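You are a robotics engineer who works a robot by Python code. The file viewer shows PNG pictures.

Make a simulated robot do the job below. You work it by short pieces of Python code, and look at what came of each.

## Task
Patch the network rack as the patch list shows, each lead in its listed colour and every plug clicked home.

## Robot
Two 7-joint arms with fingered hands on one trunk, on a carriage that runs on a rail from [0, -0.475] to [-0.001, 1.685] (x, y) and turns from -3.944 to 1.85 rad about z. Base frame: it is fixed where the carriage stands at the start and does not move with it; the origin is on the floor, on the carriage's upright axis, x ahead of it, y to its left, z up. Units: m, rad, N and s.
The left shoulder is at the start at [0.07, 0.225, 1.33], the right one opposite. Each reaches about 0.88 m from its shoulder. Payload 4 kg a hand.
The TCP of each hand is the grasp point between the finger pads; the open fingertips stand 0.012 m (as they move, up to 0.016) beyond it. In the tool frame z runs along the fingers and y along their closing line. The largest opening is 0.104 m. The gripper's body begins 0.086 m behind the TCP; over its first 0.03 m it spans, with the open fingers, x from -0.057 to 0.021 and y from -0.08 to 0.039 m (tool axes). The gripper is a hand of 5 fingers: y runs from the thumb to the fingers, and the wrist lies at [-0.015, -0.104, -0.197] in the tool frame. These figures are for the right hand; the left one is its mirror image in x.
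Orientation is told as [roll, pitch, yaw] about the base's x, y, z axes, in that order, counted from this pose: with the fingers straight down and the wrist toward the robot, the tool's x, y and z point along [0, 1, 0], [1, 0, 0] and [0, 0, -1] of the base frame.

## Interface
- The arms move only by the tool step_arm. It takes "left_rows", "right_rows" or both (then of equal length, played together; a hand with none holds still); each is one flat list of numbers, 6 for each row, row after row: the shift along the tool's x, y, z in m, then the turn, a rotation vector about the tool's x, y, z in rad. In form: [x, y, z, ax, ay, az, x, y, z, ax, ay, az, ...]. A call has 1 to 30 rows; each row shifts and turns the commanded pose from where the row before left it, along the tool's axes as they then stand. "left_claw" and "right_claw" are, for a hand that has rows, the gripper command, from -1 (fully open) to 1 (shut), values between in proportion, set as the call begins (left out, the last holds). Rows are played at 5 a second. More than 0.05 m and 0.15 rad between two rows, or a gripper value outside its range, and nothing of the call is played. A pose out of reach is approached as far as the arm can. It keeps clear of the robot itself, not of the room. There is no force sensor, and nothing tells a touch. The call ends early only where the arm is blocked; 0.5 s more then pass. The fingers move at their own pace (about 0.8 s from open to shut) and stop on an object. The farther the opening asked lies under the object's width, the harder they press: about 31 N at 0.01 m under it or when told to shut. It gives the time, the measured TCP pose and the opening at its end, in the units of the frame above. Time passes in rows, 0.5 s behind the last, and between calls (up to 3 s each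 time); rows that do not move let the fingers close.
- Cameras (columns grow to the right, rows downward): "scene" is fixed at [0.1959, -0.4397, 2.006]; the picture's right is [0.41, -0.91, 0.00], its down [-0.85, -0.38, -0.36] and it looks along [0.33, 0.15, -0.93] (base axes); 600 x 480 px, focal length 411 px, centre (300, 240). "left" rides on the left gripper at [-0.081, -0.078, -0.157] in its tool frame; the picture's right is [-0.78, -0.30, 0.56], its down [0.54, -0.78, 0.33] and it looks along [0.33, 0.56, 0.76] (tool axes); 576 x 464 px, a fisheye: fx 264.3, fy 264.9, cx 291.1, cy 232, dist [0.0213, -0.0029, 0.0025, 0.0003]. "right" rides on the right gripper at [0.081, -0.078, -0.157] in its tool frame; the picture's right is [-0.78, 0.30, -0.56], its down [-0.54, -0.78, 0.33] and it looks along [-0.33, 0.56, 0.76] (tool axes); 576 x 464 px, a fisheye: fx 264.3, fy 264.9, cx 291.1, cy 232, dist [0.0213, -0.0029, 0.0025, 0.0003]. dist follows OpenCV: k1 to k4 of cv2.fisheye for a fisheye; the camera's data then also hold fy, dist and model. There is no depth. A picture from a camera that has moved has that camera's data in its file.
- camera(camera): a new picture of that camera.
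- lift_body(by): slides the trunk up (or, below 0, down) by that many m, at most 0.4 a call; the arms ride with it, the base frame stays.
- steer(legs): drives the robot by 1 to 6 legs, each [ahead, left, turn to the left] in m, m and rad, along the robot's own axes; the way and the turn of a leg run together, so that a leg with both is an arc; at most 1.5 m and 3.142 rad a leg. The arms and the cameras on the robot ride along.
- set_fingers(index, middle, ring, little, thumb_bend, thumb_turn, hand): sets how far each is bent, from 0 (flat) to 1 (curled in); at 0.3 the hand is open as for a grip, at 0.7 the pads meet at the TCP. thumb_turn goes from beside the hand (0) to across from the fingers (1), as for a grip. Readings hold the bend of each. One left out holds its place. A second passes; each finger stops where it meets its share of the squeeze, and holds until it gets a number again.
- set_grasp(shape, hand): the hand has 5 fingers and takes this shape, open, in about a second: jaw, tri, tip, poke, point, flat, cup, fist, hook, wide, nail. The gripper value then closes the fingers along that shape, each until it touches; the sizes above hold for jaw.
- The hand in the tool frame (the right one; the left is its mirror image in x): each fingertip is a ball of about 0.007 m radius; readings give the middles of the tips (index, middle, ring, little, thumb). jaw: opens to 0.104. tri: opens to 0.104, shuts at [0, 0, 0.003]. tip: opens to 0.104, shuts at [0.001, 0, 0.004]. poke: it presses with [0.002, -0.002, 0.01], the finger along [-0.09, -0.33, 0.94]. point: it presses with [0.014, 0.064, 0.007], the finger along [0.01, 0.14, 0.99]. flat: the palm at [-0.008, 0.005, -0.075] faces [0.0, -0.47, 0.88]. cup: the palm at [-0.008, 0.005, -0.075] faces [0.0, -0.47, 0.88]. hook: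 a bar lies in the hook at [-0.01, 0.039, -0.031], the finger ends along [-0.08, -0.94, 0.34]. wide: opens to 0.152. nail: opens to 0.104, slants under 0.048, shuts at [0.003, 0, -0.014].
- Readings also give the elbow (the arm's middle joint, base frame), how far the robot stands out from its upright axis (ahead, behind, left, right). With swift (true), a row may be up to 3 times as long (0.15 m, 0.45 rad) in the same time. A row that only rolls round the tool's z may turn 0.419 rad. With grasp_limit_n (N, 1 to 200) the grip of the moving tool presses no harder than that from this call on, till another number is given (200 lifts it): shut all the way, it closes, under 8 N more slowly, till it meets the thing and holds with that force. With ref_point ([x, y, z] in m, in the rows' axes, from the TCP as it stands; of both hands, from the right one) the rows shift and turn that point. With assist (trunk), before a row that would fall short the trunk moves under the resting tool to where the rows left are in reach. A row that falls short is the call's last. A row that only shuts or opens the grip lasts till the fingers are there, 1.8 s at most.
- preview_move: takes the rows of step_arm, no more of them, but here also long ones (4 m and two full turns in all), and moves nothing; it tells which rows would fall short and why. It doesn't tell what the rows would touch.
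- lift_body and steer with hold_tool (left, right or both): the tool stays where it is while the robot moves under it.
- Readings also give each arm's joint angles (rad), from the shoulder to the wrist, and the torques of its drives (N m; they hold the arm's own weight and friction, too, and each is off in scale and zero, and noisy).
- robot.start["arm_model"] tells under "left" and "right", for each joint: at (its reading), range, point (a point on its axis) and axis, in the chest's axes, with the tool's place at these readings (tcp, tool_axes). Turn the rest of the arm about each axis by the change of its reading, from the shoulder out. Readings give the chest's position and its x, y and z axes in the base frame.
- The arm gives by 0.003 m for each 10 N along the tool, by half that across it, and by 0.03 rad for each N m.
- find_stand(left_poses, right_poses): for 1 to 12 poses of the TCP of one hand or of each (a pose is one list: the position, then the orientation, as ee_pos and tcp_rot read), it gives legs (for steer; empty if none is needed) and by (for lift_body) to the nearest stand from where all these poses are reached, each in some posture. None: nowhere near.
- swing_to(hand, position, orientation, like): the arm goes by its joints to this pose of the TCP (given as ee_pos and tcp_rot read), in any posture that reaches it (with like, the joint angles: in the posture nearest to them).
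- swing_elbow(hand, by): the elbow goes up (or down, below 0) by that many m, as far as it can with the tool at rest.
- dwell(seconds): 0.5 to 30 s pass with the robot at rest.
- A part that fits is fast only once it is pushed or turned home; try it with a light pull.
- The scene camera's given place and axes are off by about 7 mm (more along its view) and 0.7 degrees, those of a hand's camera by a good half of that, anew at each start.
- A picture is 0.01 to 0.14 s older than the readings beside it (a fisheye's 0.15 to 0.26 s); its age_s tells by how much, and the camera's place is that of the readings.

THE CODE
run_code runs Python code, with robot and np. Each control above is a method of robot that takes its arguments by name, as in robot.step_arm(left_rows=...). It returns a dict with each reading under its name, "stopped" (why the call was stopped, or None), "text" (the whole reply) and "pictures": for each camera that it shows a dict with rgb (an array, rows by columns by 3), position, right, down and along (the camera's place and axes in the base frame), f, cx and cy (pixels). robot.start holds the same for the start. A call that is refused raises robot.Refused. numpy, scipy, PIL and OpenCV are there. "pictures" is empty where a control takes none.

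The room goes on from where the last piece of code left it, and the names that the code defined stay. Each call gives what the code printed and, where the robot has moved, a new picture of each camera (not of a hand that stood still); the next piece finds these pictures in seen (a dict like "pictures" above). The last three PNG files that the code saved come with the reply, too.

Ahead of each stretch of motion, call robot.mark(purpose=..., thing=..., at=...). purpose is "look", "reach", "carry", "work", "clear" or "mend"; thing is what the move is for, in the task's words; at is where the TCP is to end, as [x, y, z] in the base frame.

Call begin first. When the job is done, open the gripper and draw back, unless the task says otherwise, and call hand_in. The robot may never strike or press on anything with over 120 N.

Request:
begin()

```text
The code runs in /workdir/runs/start0.
clock: 0.0
left_ee_pos: [0.3757, -0.0711, 1.2821]
left_tcp_rot: [0.0, -0.004, -0.001]
left_finger_gap: 0.1037
left_shape: jaw
left_bend: [0.3, 0.3, 0.3, 0.3, 0.3, 0.97]
left_fingertips: [[-0.0058, 0.0586, 0.0035], [0.0106, 0.0592, 0.0043], [0.0279, 0.0601, -0.0007], [0.0433, 0.0578, -0.0188], [0.0005, -0.0588, 0.0024]]
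left_joint angles: [2.211, 0.138, -1.574, 2.058, -1.58, 1.571, -1.222]
left_joint torques: [12.39, 3.02, 4.95, -3.55, -0.68, 0.32, -0.06]
left_elbow: [0.3403, 0.251, 1.5329]
right_ee_pos: [0.2897, -0.4324, 1.297]
right_tcp_rot: [0.0, 0.0, -0.001]
right_finger_gap: 0.1037
right_shape: jaw
right_bend: [0.3, 0.3, 0.3, 0.3, 0.3, 0.97]
right_fingertips: [[0.0065, 0.058, 0.003], [-0.0107, 0.0586, 0.004], [-0.028, 0.0592, -0.0001], [-0.0424, 0.0566, -0.0185], [0.0, -0.0595, 0.0025]]
right_joint angles: [1.491, 2.121, -0.869, 2.325, 1.869, -1.368, 0.302]
right_joint torques: [-1.28, 1.21, 5.37, -3.12, -0.18, 0.8, -0.02]
right_elbow: [-0.0915, -0.5227, 1.3548]
trunk travel left (down, up): [-0.825, 0.115]
robot x, y, heading: [-0.0014, -0.0001, -0.002]
stands out: [0.451, 0.228, 1.905, 0.695]
chest position: [-0.0002, -0.0005, 1.3303]
chest axes: [[1.0, 0.0, 0.0], [0.0, 1.0, 0.0], [0.0, 0.0, 1.0]]
at 0 s; pictures: scene, right, left
```

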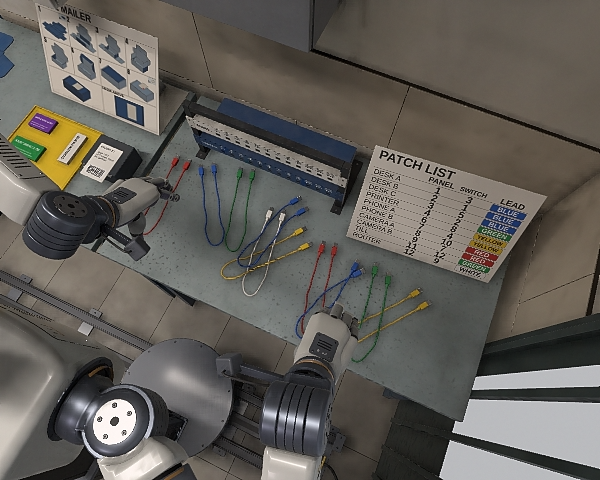

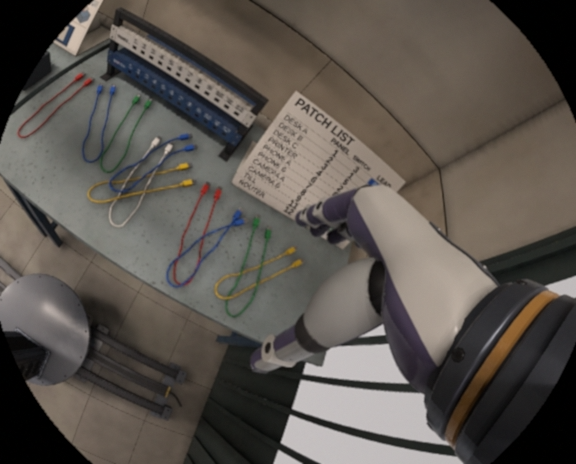

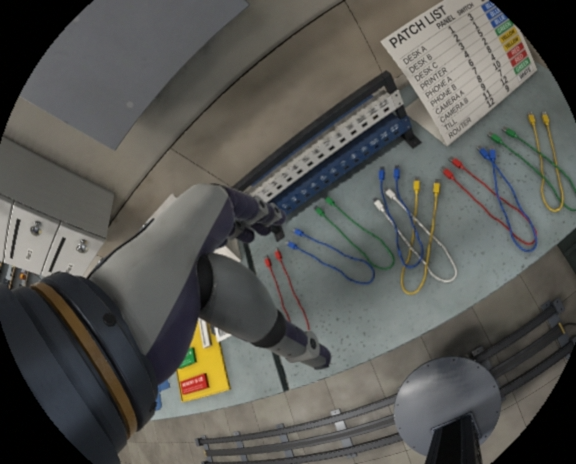

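```python
from PIL import Image
import cv2, json
print(robot.start.keys())
print(robot.start['text'])
P=robot.start['pictures']
for k,v in P.items():
    print(k,{a:b for a,b in v.items() if a!='rgb'})
def crop(img,box,s,name):
    x0,y0,x1,y1=box
    im=Image.fromarray(np.asarray(img).astype(np.uint8)).crop(box).resize((int((x1-x0)*s),int((y1-y0)*s)),Image.LANCZOS)
    im.save(name)
crop(P['scene']['rgb'],(335,135,565,295),5,'a.png')
crop(P['scene']['rgb'],(170,85,370,225),6,'b.png')
crop(P['scene']['rgb'],(130,140,450,380),4,'c.png')
print(json.dumps(robot.start['arm_model'],default=lambda o:o.tolist()))
```

```text
dict_keys(['stopped', 'text', 'clock', 'left_ee_pos', 'left_tcp_rot', 'left_finger_gap', 'left_shape', 'left_bend', 'left_fingertips', 'left_joint angles', 'left_joint torques', 'left_elbow', 'right_ee_pos', 'right_tcp_rot', 'right_finger_gap', 'right_shape', 'right_bend', 'right_fingertips', 'right_joint angles', 'right_joint torques', 'right_elbow', 'trunk travel left (down, up)', 'robot x, y, heading', 'stands out', 'chest position', 'chest axes', 'pictures', 'arm_model'])
clock: 0.0
left_ee_pos: [0.3757, -0.0711, 1.2821]
left_tcp_rot: [0.0, -0.004, -0.001]
left_finger_gap: 0.1037
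left_shape: jaw
left_bend: [0.3, 0.3, 0.3, 0.3, 0.3, 0.97]
left_fingertips: [[-0.0058, 0.0586, 0.0035], [0.0106, 0.0592, 0.0043], [0.0279, 0.0601, -0.0007], [0.0433, 0.0578, -0.0188], [0.0005, -0.0588, 0.0024]]
left_joint angles: [2.211, 0.138, -1.574, 2.058, -1.58, 1.571, -1.222]
left_joint torques: [12.39, 3.02, 4.95, -3.55, -0.68, 0.32, -0.06]
left_elbow: [0.3403, 0.251, 1.5329]
right_ee_pos: [0.2897, -0.4324, 1.297]
right_tcp_rot: [0.0, 0.0, -0.001]
right_finger_gap: 0.1037
right_shape: jaw
right_bend: [0.3, 0.3, 0.3, 0.3, 0.3, 0.97]
right_fingertips: [[0.0065, 0.058, 0.003], [-0.0107, 0.0586, 0.004], [-0.028, 0.0592, -0.0001], [-0.0424, 0.0566, -0.0185], [0.0, -0.0595, 0.0025]]
right_joint angles: [1.491, 2.121, -0.869, 2.325, 1.869, -1.368, 0.302]
right_joint torques: [-1.28, 1.21, 5.37, -3.12, -0.18, 0.8, -0.02]
right_elbow: [-0.0915, -0.5227, 1.3548]
trunk travel left (down, up): [-0.825, 0.115]
robot x, y, heading: [-0.0014, -0.0001, -0.002]
stands out: [0.451, 0.228, 1.905, 0.695]
chest position: [-0.0002, -0.0005, 1.3303]
chest axes: [[1.0, 0.0, 0.0], [0.0, 1.0, 0.0], [0.0, 0.0, 1.0]]
scene {'position': array([ 0.1959, -0.4397,  2.006 ]), 'right': array([ 0.4084, -0.9128,  0.    ]), 'down': array([-0.8525, -0.3815, -0.3573]), 'along': array([ 0.3261,  0.1459, -0.934 ]), 'f': 411.4, 'cx': 300.0, 'cy': 240.0, 'age_s': 0.096}
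right {'position': array([ 0.2127, -0.3518,  1.4533]), 'right': array([ 0.295 , -0.7753,  0.5585]), 'down': array([-0.776 , -0.5354, -0.3335]), 'along': array([ 0.5575, -0.335 , -0.7595]), 'f': 264.3, 'cx': 291.1, 'cy': 232.0, 'fy': 264.9, 'dist': array([ 0.0213, -0.0029,  0.0025,  0.0003]), 'model': 'fisheye', 'age_s': 0.251}
left {'position': array([ 0.2972, -0.1527,  1.4397]), 'right': array([-0.2953, -0.776 , -0.5573]), 'down': array([-0.7743,  0.5361, -0.3363]), 'along': array([ 0.5597,  0.3322, -0.7592]), 'f': 264.3, 'cx': 291.1, 'cy': 232.0, 'fy': 264.9, 'dist': array([ 0.0213, -0.0029,  0.0025,  0.0003]), 'model': 'fisheye', 'age_s': 0.215}
{"left": {"at": [2.21133, 0.1384, -1.57341, 2.05809, -1.5804, 1.57062, -1.22138], "range": [[-1.15192, 2.96706], [-0.40143, 2.56563], [-2.56563, 2.56563], [0.03491, 2.51327], [-2.86234, 2.86234], [-2.00713, 2.00713], [-3.00197, 3.00197]], "point": [[0.07, 0.155, 0.0], [0.07, 0.225, 0.0], [0.151, 0.2391, 0.0604], [0.3422, 0.2521, 0.2029], [0.3294, 0.149, 0.193], [0.27, -0.0555, 0.1481], [0.3033, -0.0555, 0.1043]], "axis": [[0.0, -1.0, 0.0], [-0.5976, 0.0, 0.8018], [-0.7941, -0.138, -0.5919], [0.5973, 0.0026, -0.802], [0.2727, 0.9397, 0.2062], [0.7484, -0.3419, 0.5683], [-0.6045, 0.0009, 0.7966]], "slides": [false, false, false, false, false, false, false], "tcp": [0.3751, -0.0707, -0.0488], "tool_axes": [[0.0002, 1.0, -0.001], [1.0, -0.0002, 0.0033], [0.0033, -0.001, -1.0]]}, "right": {"at": [1.49086, 2.12145, -0.86935, 2.32548, 1.86855, -1.36834, 0.30264], "range": [[-1.15192, 2.96706], [-0.40143, 2.56563], [-2.56563, 2.56563], [0.03491, 2.51327], [-2.86234, 2.86234], [-2.00713, 2.00713], [-3.00197, 3.00197]], "point": [[0.07, -0.155, 0.0], [0.07, -0.225, 0.0], [0.0168, -0.3119, 0.0043], [-0.0933, -0.5228, 0.026], [-0.0025, -0.5107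, 0.0759], [0.1863, -0.447, 0.1634], [0.2194, -0.447, 0.1195]], "axis": [[0.0, -1.0, 0.0], [-0.0799, 0.0, -0.9968], [-0.5215, -0.8522, 0.0418], [-0.4871, 0.3376, 0.8054], [0.8676, 0.2927, 0.402], [0.2386, -0.9543, 0.18], [0.6019, -0.0002, -0.7986]], "slides": [false, false, false, false, false, false, false], "tcp": [0.2907, -0.4321, -0.0339], "tool_axes": [[-0.0005, 1.0, -0.0006], [1.0, 0.0005, 0.0001], [0.0001, -0.0006, -1.0]]}}
at 0 s; pictures: a.png, b.png, c.png
```

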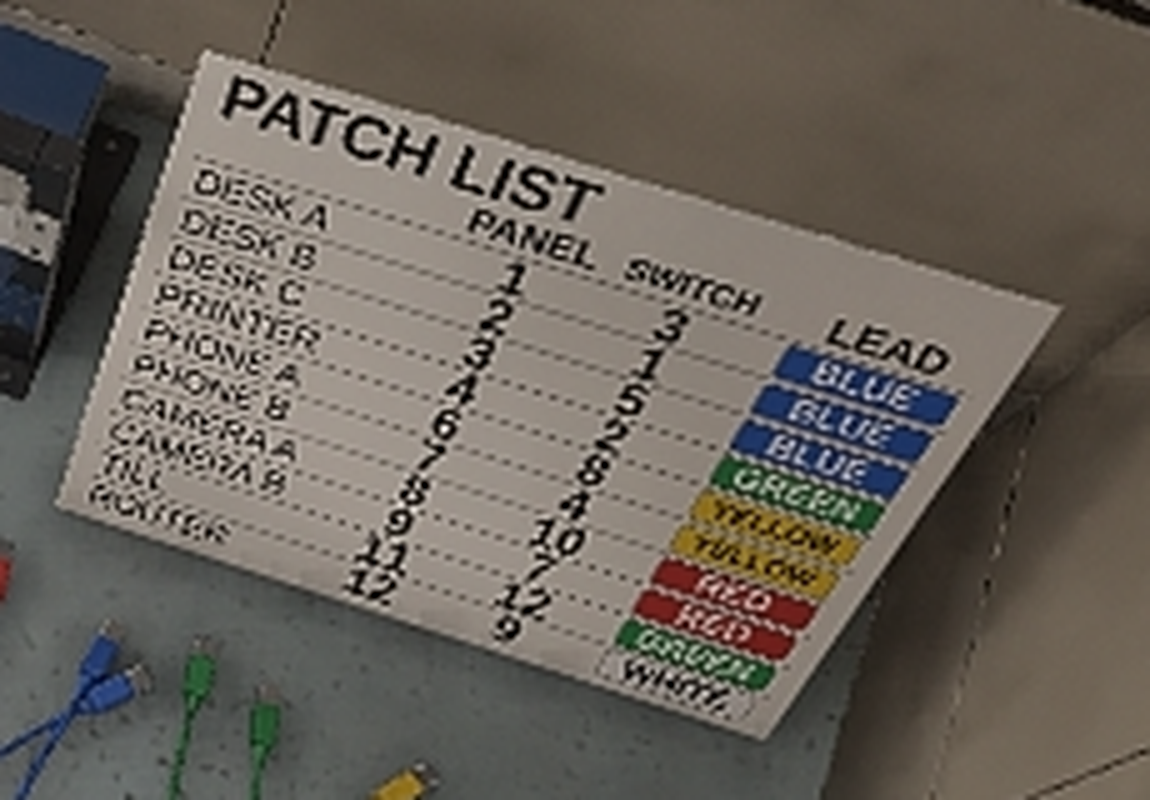

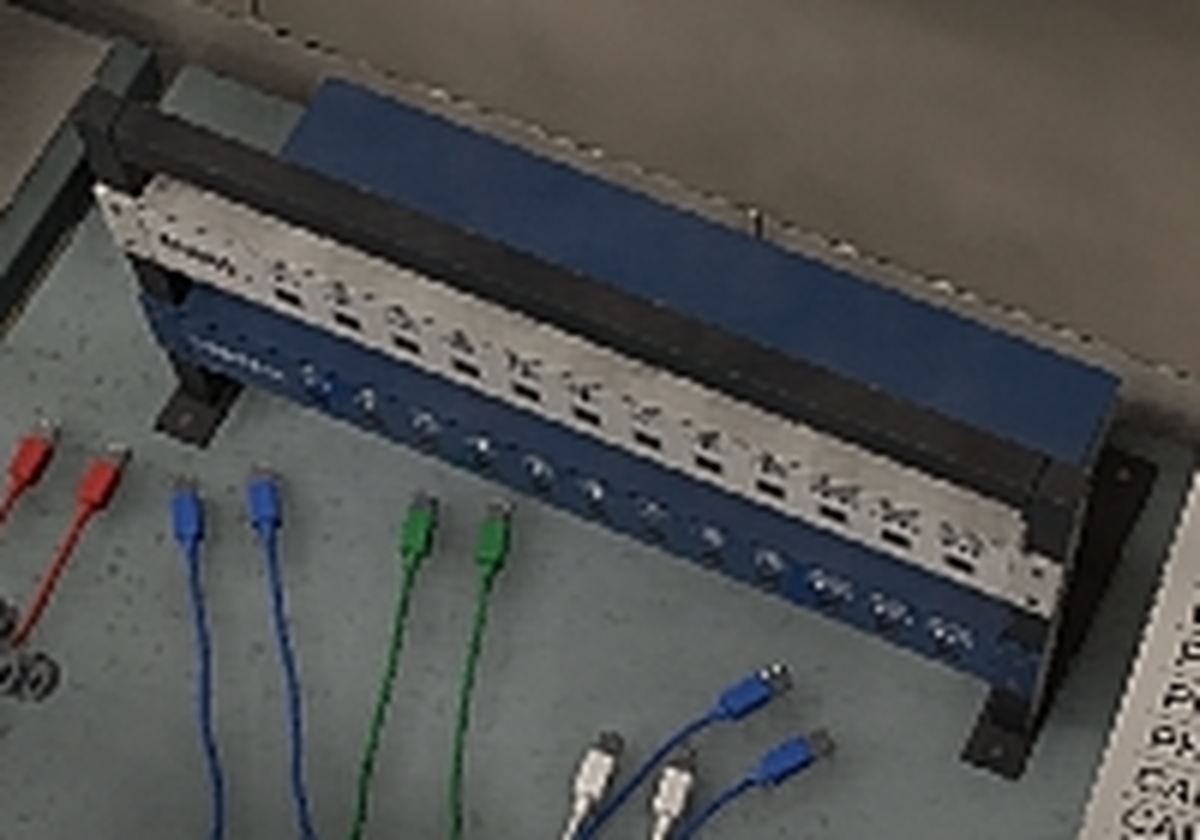

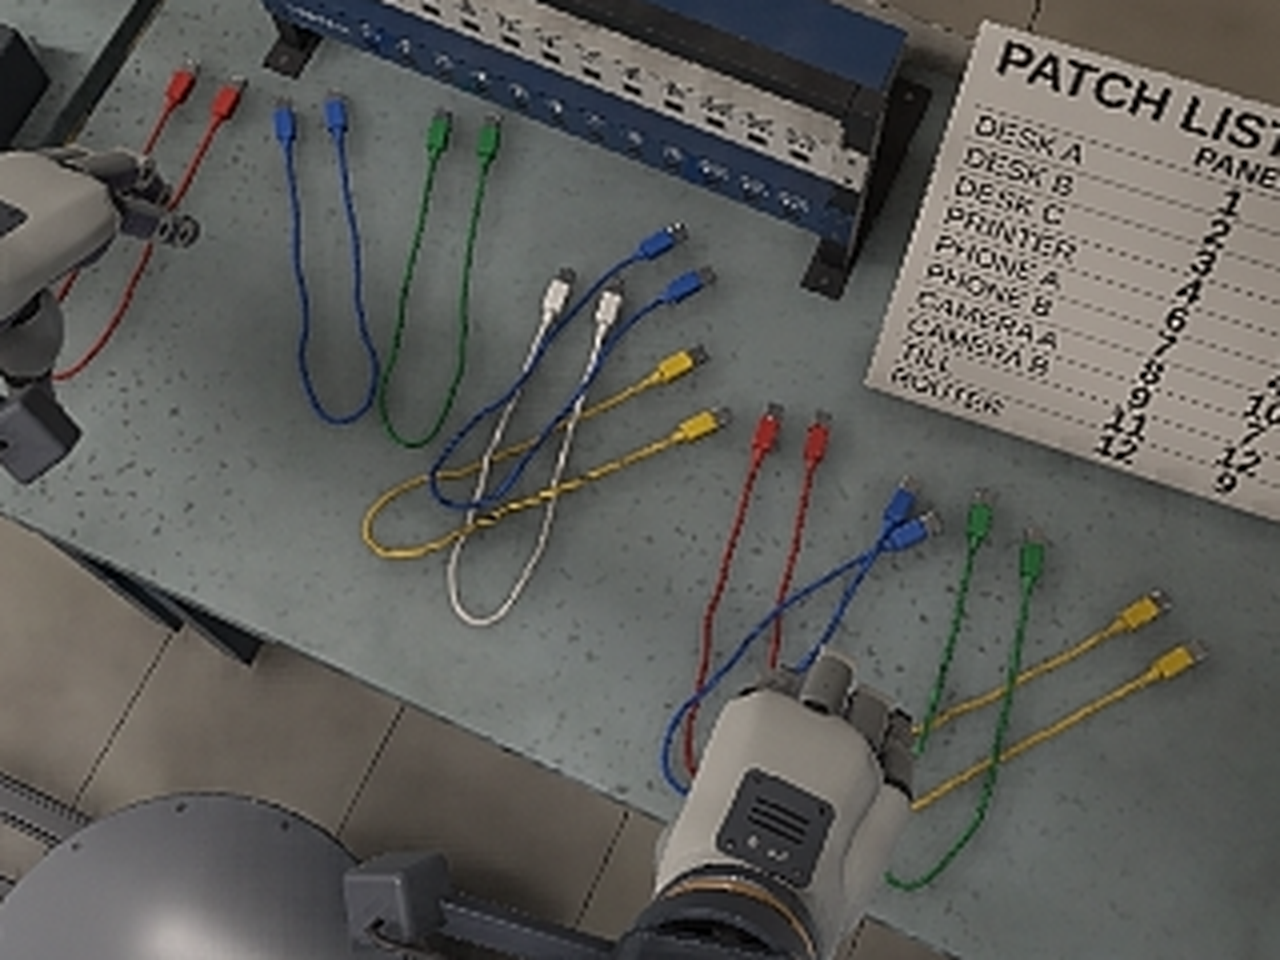

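```python
import numpy as np, cv2
from scipy.spatial.transform import Rotation as Rot
from scipy.optimize import least_squares
from PIL import Image, ImageDraw
def camR(c): return np.array([c['right'],c['down'],c['along']],float)
def ray(c,u,v):
    if c.get('model')=='fisheye':
        x=(u-c['cx'])/c['f']; y=(v-c['cy'])/c['fy']
        rd=np.hypot(x,y); th=rd; k=c['dist']
        for i in range(10):
            t2=th*th
            f=th*(1+k[0]*t2+k[1]*t2**2+k[2]*t2**3+k[3]*t2**4)-rd
            df=1+3*k[0]*t2+5*k[1]*t2**2+7*k[2]*t2**3+9*k[3]*t2**4
            th-=f/df
        d=np.array([np.sin(th)*x/max(rd,1e-9),np.sin(th)*y/max(rd,1e-9),np.cos(th)])
    else:
        d=np.array([(u-c['cx'])/c['f'],(v-c['cy'])/c['f'],1.]); d/=np.linalg.norm(d)
    d=camR(c).T@d
    return np.array(c['position'],float), d/np.linalg.norm(d)
def proj(c,p):
    p=np.asarray(p,float)
    q=(p-np.array(c['position']))@camR(c).T
    if c.get('model')=='fisheye':
        r=np.hypot(q[...,0],q[...,1]); th=np.arctan2(r,q[...,2]); k=c['dist']; t2=th*th
        td=th*(1+k[0]*t2+k[1]*t2**2+k[2]*t2**3+k[3]*t2**4)
        s=td/np.maximum(r,1e-9)
        return np.stack([c['cx']+c['f']*q[...,0]*s,c['cy']+c['fy']*q[...,1]*s],-1)
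    return np.stack([c['cx']+c['f']*q[...,0]/q[...,2],c['cy']+c['f']*q[...,1]/q[...,2]],-1)
def tri(obs):
    A=np.zeros((3,3));b=np.zeros(3)
    for c,u,v in obs:
        o,d=ray(c,u,v); M=np.eye(3)-np.outer(d,d); A+=M; b+=M@o
    p=np.linalg.solve(A,b)
    return p,[np.round(proj(c,p)-[u,v],1) for c,u,v in obs]
def onz(c,u,v,z):
    o,d=ray(c,u,v); return o+d*(z-o[2])/d[2]
def crop(img,box,s,name,grid=10,marks=None):
    x0,y0,x1,y1=box
    a=np.asarray(img).astype(np.uint8)
    im=Image.fromarray(a).crop(box).resize((int((x1-x0)*s),int((y1-y0)*s)),Image.BICUBIC)
    d=ImageDraw.Draw(im)
    if grid:
        for x in range((x0//grid+1)*grid,x1,grid):
            X=(x-x0+.5)*s; d.line([(X,0),(X,8)],fill=(255,255,0)); d.text((X-8,9),str(x),fill=(255,255,0))
        for y in range((y0//grid+1)*grid,y1,grid):
            Y=(y-y0+.5)*s; d.line([(0,Y),(8,Y)],fill=(255,255,0)); d.text((9,Y-5),str(y),fill=(255,255,0))
    if marks is not None:
        for m in np.reshape(marks,(-1,2)):
            X=(m[0]-x0+.5)*s;Y=(m[1]-y0+.5)*s
            d.line([(X-4,Y),(X+4,Y)],fill=(255,0,255)); d.line([(X,Y-4),(X,Y+4)],fill=(255,0,255))
    im.save(name)
crop(P['right']['rgb'],(60,0,290,200),5,'a.png')
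crop(P['left']['rgb'],(240,60,470,270),5,'b.png')
crop(P['left']['rgb'],(370,0,576,240),5,'c.png')
```

```text
at 0 s; pictures: a.png, b.png, c.png
```

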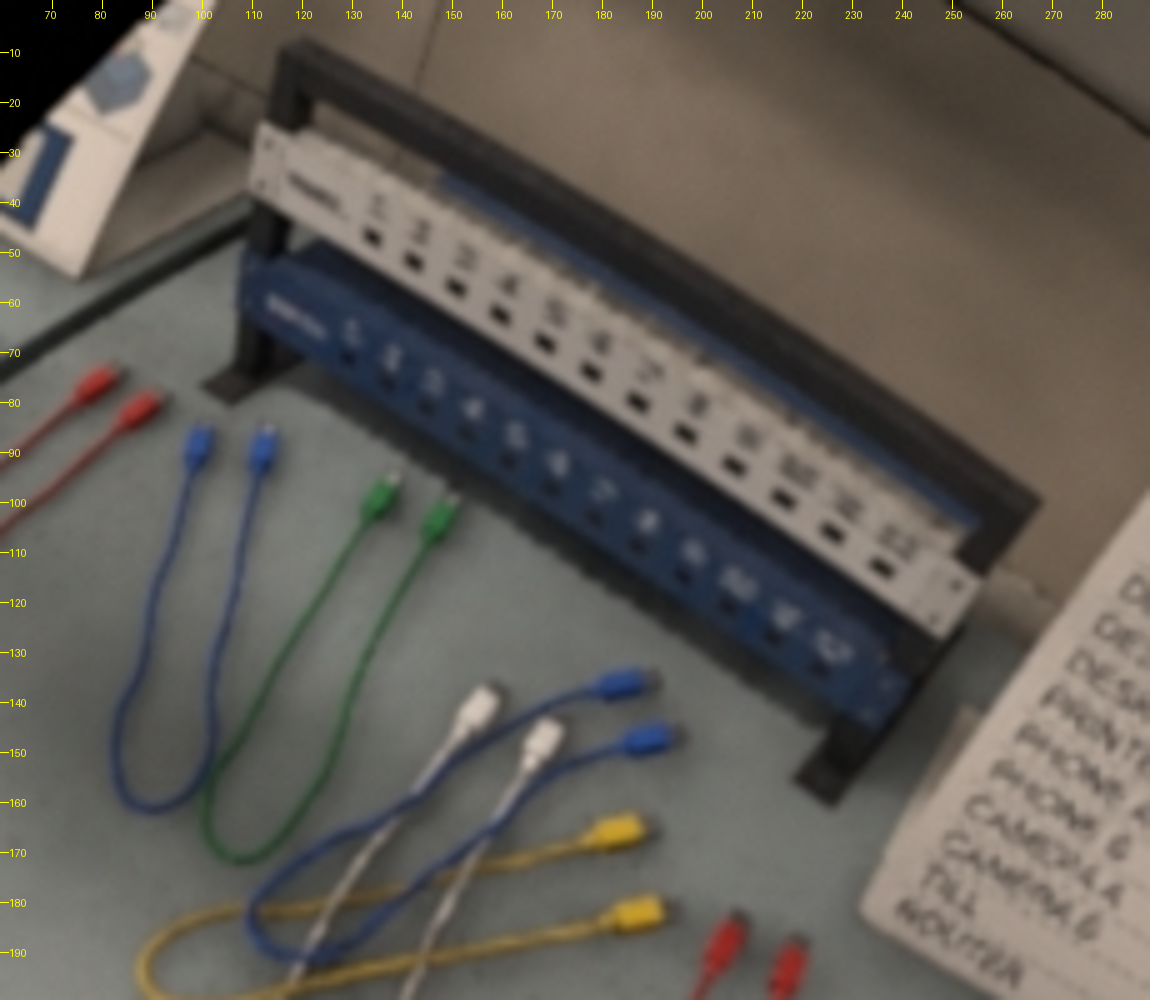

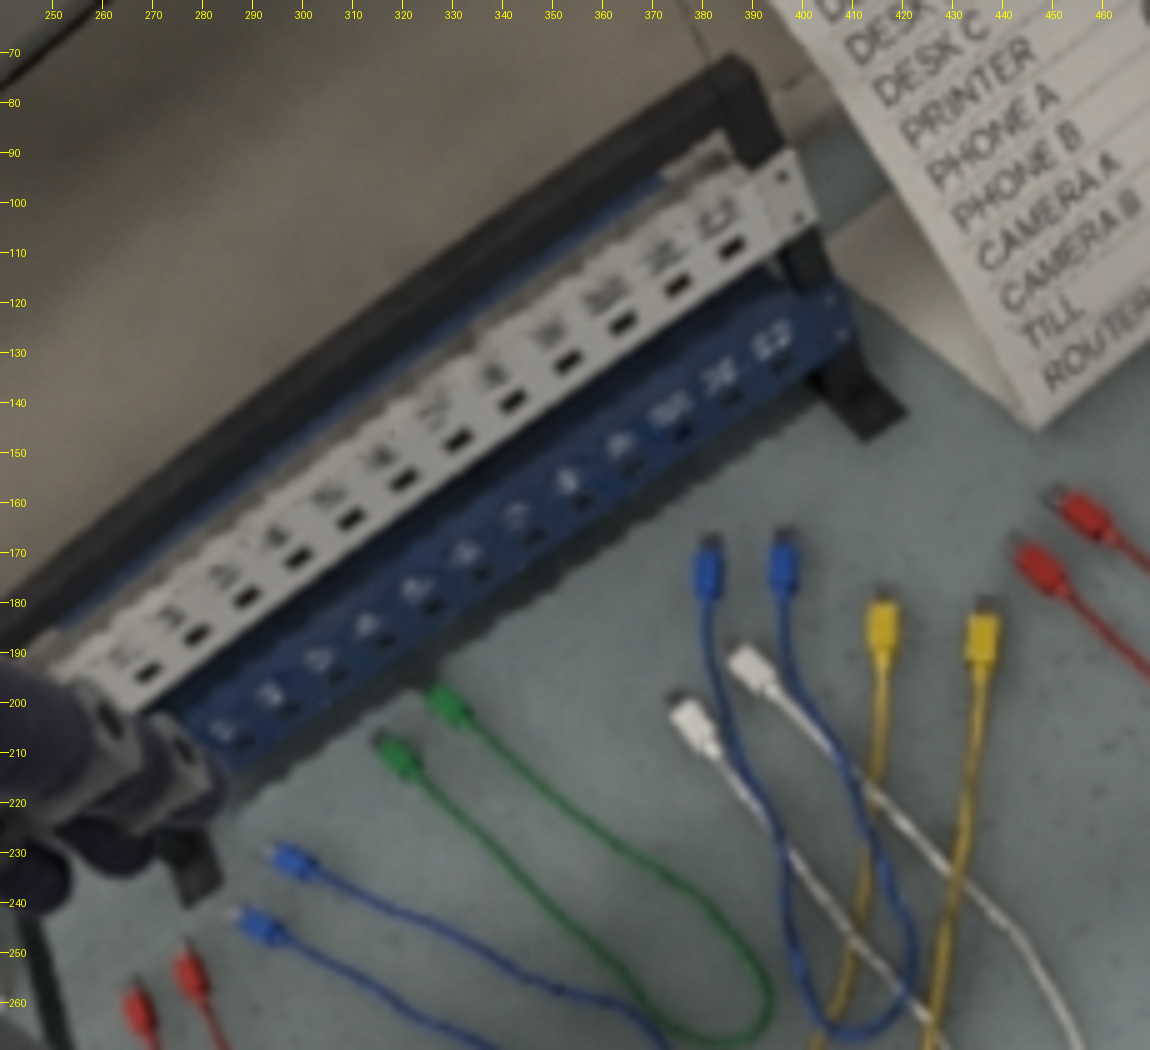

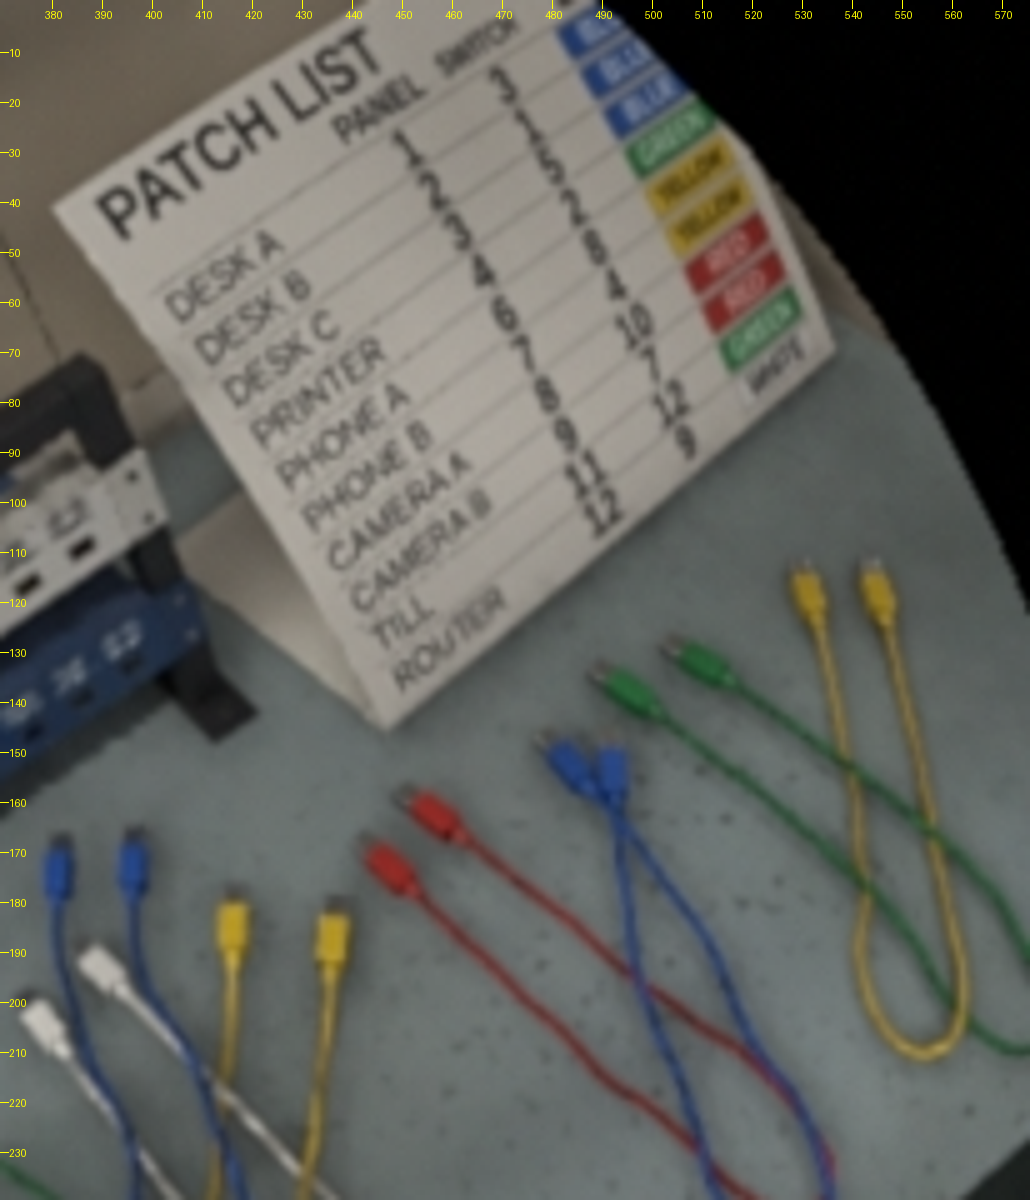

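```python
S0,R0,L0=P['scene'],P['right'],P['left']
def cp(X,Y,x0,y0,s): return (x0+X/s-.5,y0+Y/s-.5)
s_=lambda X,Y:(S0,)+cp(X,Y,170,85,6)
s2=lambda X,Y:(S0,)+cp(X,Y,130,140,4)
r_=lambda X,Y:(R0,)+cp(X,Y,60,0,5)
l_=lambda X,Y:(L0,)+cp(X,Y,240,60,5)
l2=lambda X,Y:(L0,)+cp(X,Y,370,0,5)
pts={'P1':[s_(288,297),r_(372,237),l_(147,672)],
'P6':[s_(587,415),r_(591,370),l_(403,479)],
'P12':[s_(960,563),r_(882,567),l_(731,247)],
'S1':[r_(347,358),l_(243,745)],
'S12':[r_(820,672),l_(782,362)],
'g1':[s_(419,527),r_(380,495),l_(398,756)],
'g2':[s_(493,537),r_(441,517),l_(449,706)],
'b1':[s_(187,514),r_(199,445),l_(260,927)],
'b2':[s_(264,501),r_(263,450),l_(295,862)],
'b3':[s_(746,696),r_(622,685),l_(708,573)],
'b4':[s_(786,759),r_(648,739),l_(783,566)],
'y1':[s2(675,366),r_(619,830),l_(884,625)],
'y2':[s2(699,426),r_(639,912),l_(983,638)],
'r3':[s2(766,433),r_(727,940),l_(1040,566)],
'y4':[s2(1174,663),l2(878,594)],
'footR':[s_(1020,778),r_(833,807),l_(906,410)],
'footL':[s_(205,447),r_(233,405),l_(222,880)],
'topR':[s_(1092,470),r_(1042,500)],
}
for k,o in pts.items():
    p,e=tri(o); print(k,p.round(4),e)
```

```text
P1 [0.7461 0.0592 1.0084] [array([2.3, 0.7]), array([ 0.1, -1.5]), array([-0.7,  2.1])]
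P6 [ 0.7402 -0.1009  1.0155] [array([1.6, 0.9]), array([-0.3, -1.3]), array([-0.4,  1.1])]
P12 [ 0.738  -0.288   1.0175] [array([0.9, 0.5]), array([-0.5, -0.9]), array([0.1, 0.3])]
S1 [0.752  0.0601 0.9155] [array([ 0.7, -0.6]), array([0.3, 0.9])]
S12 [ 0.7486 -0.2915  0.9214] [array([ 0.3, -0.2]), array([0.1, 0.4])]
g1 [0.7262 0.0015 0.8621] [array([2., 1.]), array([-0.3, -1.3]), array([-0.8,  1.3])]
g2 [ 0.7356 -0.0378  0.8635] [array([2.1, 1.1]), array([-0.7, -1.1]), array([-1. ,  0.7])]
b1 [0.691  0.1234 0.8485] [array([2.5, 0.5]), array([-0.5, -1.1]), array([-0.8,  1.7])]
b2 [0.7115 0.0866 0.8539] [array([2.5, 0.8]), array([-0.3, -1.2]), array([-1. ,  1.7])]
b3 [ 0.7032 -0.1973  0.8705] [array([1.6, 0.6]), array([-0.9, -1.5]), array([0.2, 0.7])]
b4 [ 0.6777 -0.2307  0.8748] [array([1.5, 0.5]), array([-1.2, -1.4]), array([0.4, 0.4])]
y1 [ 0.6144 -0.2518  0.8789] [array([1.5, 0.3]), array([-1.4, -1.4]), array([0.6, 0.5])]
y2 [ 0.5794 -0.2865  0.8786] [array([ 1.5, -0. ]), array([-1.7, -1.2]), array([0.9, 0.3])]
r3 [ 0.5947 -0.3321  0.8777] [array([ 1.2, -0.2]), array([-1.8, -0.7]), array([ 0.9, -0.2])]
y4 [ 0.5584 -0.6547  0.8678] [array([ 0.2, -1. ]), array([0.8, 0.8])]
footR [ 0.72   -0.3389  0.8669] [array([0.7, 0.1]), array([-0.7, -0.7]), array([0.5, 0.2])]
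footL [0.7313 0.1344 0.8501] [array([2.4, 0.3]), array([-0.3, -1.4]), array([-0.3,  1.9])]
topR [ 0.7644 -0.3322  1.0879] [array([0.6, 0.4]), array([-0.5, -0.6])]
at 0 s; pictures: none, as the robot has not moved
```

```python
def adj(c,x):
    c2=dict(c); R=camR(c); R2=Rot.from_rotvec(x[3:6]).as_matrix()@R
    c2['position']=np.array(c['position'])+R.T@x[:3]; c2['right'],c2['down'],c2['along']=R2
    return c2
tabk=['g1','g2','b1','b2','b3','b4','y1','y2','r3','y4']
def unpack(x):
    cams={id(S0):adj(S0,x[0:6]),id(R0):adj(R0,x[6:12]),id(L0):adj(L0,x[12:18])}
    zt,px,py,pz,yaw,pitch,dz,dx=x[18:26]
    u=np.array([np.sin(yaw),-np.cos(yaw),0]); n=np.array([np.cos(yaw),np.sin(yaw),0])
    Q={}
    for k in ['P1','P6','P12','S1','S12']:
        Q[k]=np.array([px,py,pz])+u*pitch*(int(k[1:])-1)+((np.array([0,0,-dz])+n*dx) if k[0]=='S' else 0)
    for i,k in enumerate(tabk+['footR','footL']):
        Q[k]=np.array([x[26+2*i],x[27+2*i],zt+(0.007 if k in tabk else 0.002)])
    return cams,Q
def res(x):
    cams,Q=unpack(x); r=[]
    for k in Q:
        for c,u,v in pts[k]: r+=list((proj(cams[id(c)],Q[k])-[u,v])/0.4)
    r+=list(x[0:3]/0.006)+list(x[3:6]/0.008)+list(x[6:9]/0.003)+list(x[9:12]/0.005)+list(x[12:15]/0.003)+list(x[15:18]/0.005)+[x[25]/0.002]
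    return np.array(r)
x0=np.r_[np.zeros(18),0.86,0.745,0.06,1.01,0,0.032,0.095,0,np.concatenate([tri(pts[k])[0][:2] for k in tabk+['footR','footL']])]
s=least_squares(res,x0); print(s.cost,len(s.fun)); print(s.x[:26].round(4))
cov=np.linalg.inv(s.jac.T@s.jac); print(np.sqrt(np.diag(cov))[18:26].round(4))
cams,Q=unpack(s.x); print({k:v.round(3) for k,v in Q.items()})
xS,xR,xL=s.x[0:6].copy(),s.x[6:12].copy(),s.x[12:18].copy(); ZT=s.x[18]
def topview(c,z,xr,yr,res_,name=None,grid=0.05):
    xs=np.arange(xr[1],xr[0],-res_); ys=np.arange(yr[1],yr[0],-res_)
    X,Y=np.meshgrid(xs,ys,indexing='ij'); uv=proj(c,np.stack([X,Y,np.full_like(X,z)],-1)).astype(np.float32)
    im=cv2.remap(np.asarray(c['rgb']).astype(np.uint8),uv[...,0],uv[...,1],cv2.INTER_CUBIC)
    if name:
        I=Image.fromarray(im); d=ImageDraw.Draw(I)
        for x in np.arange(np.ceil(xr[0]/grid)*grid,xr[1],grid):
            r=(xr[1]-x)/res_; d.line([(0,r),(8,r)],fill=(255,255,0)); d.text((10,r-5),'%.3f'%x,fill=(255,255,0))
        for y in np.arange(np.ceil(yr[0]/grid)*grid,yr[1],grid):
            r=(yr[1]-y)/res_; d.line([(r,0),(r,8)],fill=(255,255,0)); d.text((r-12,10),'%.3f'%y,fill=(255,255,0))
        I.save(name)
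    return im
topview(adj(S0,xS),ZT+0.006,(0.25,0.95),(-0.95,0.35),0.001,'a.png')
topview(adj(R0,xR),ZT+0.006,(0.25,0.95),(-0.95,0.35),0.001,'b.png')
crop(S0['rgb'],(0,0,600,480),2,'c.png',grid=50)
```

```text
16.68877654817016 115
[ 4.9000e-03 -3.5000e-03  4.0000e-03  5.0000e-04 -6.2000e-03  9.7000e-03
  9.0000e-04  1.1000e-03 -1.6000e-03  1.4000e-03  9.0000e-04 -8.4000e-03
 -6.0000e-04  1.0000e-03  1.0000e-03 -2.0000e-04 -5.0000e-04  4.8000e-03
  8.4850e-01  7.5110e-01  5.8200e-02  1.0061e+00  3.9000e-03  3.1800e-02
  8.6600e-02 -2.0000e-04]
[0.0077 0.0062 0.0048 0.006  0.0047 0.0003 0.0018 0.0013]
{'P1': array([0.751, 0.058, 1.006]), 'P6': array([ 0.752, -0.101,  1.006]), 'P12': array([ 0.752, -0.291,  1.006]), 'S1': array([0.751, 0.058, 0.92 ]), 'S12': array([ 0.752, -0.291,  0.92 ]), 'g1': array([0.734, 0.001, 0.856]), 'g2': array([ 0.744, -0.038,  0.856]), 'b1': array([0.689, 0.116, 0.856]), 'b2': array([0.713, 0.082, 0.856]), 'b3': array([ 0.717, -0.198,  0.856]), 'b4': array([ 0.694, -0.232,  0.856]), 'y1': array([ 0.631, -0.254,  0.856]), 'y2': array([ 0.594, -0.29 ,  0.856]), 'r3': array([ 0.61 , -0.337,  0.856]), 'y4': array([ 0.571, -0.667,  0.856]), 'footR': array([ 0.735, -0.343,  0.851]), 'footL': array([0.734, 0.131, 0.851])}
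at 0 s; pictures: a.png, b.png, c.png
```

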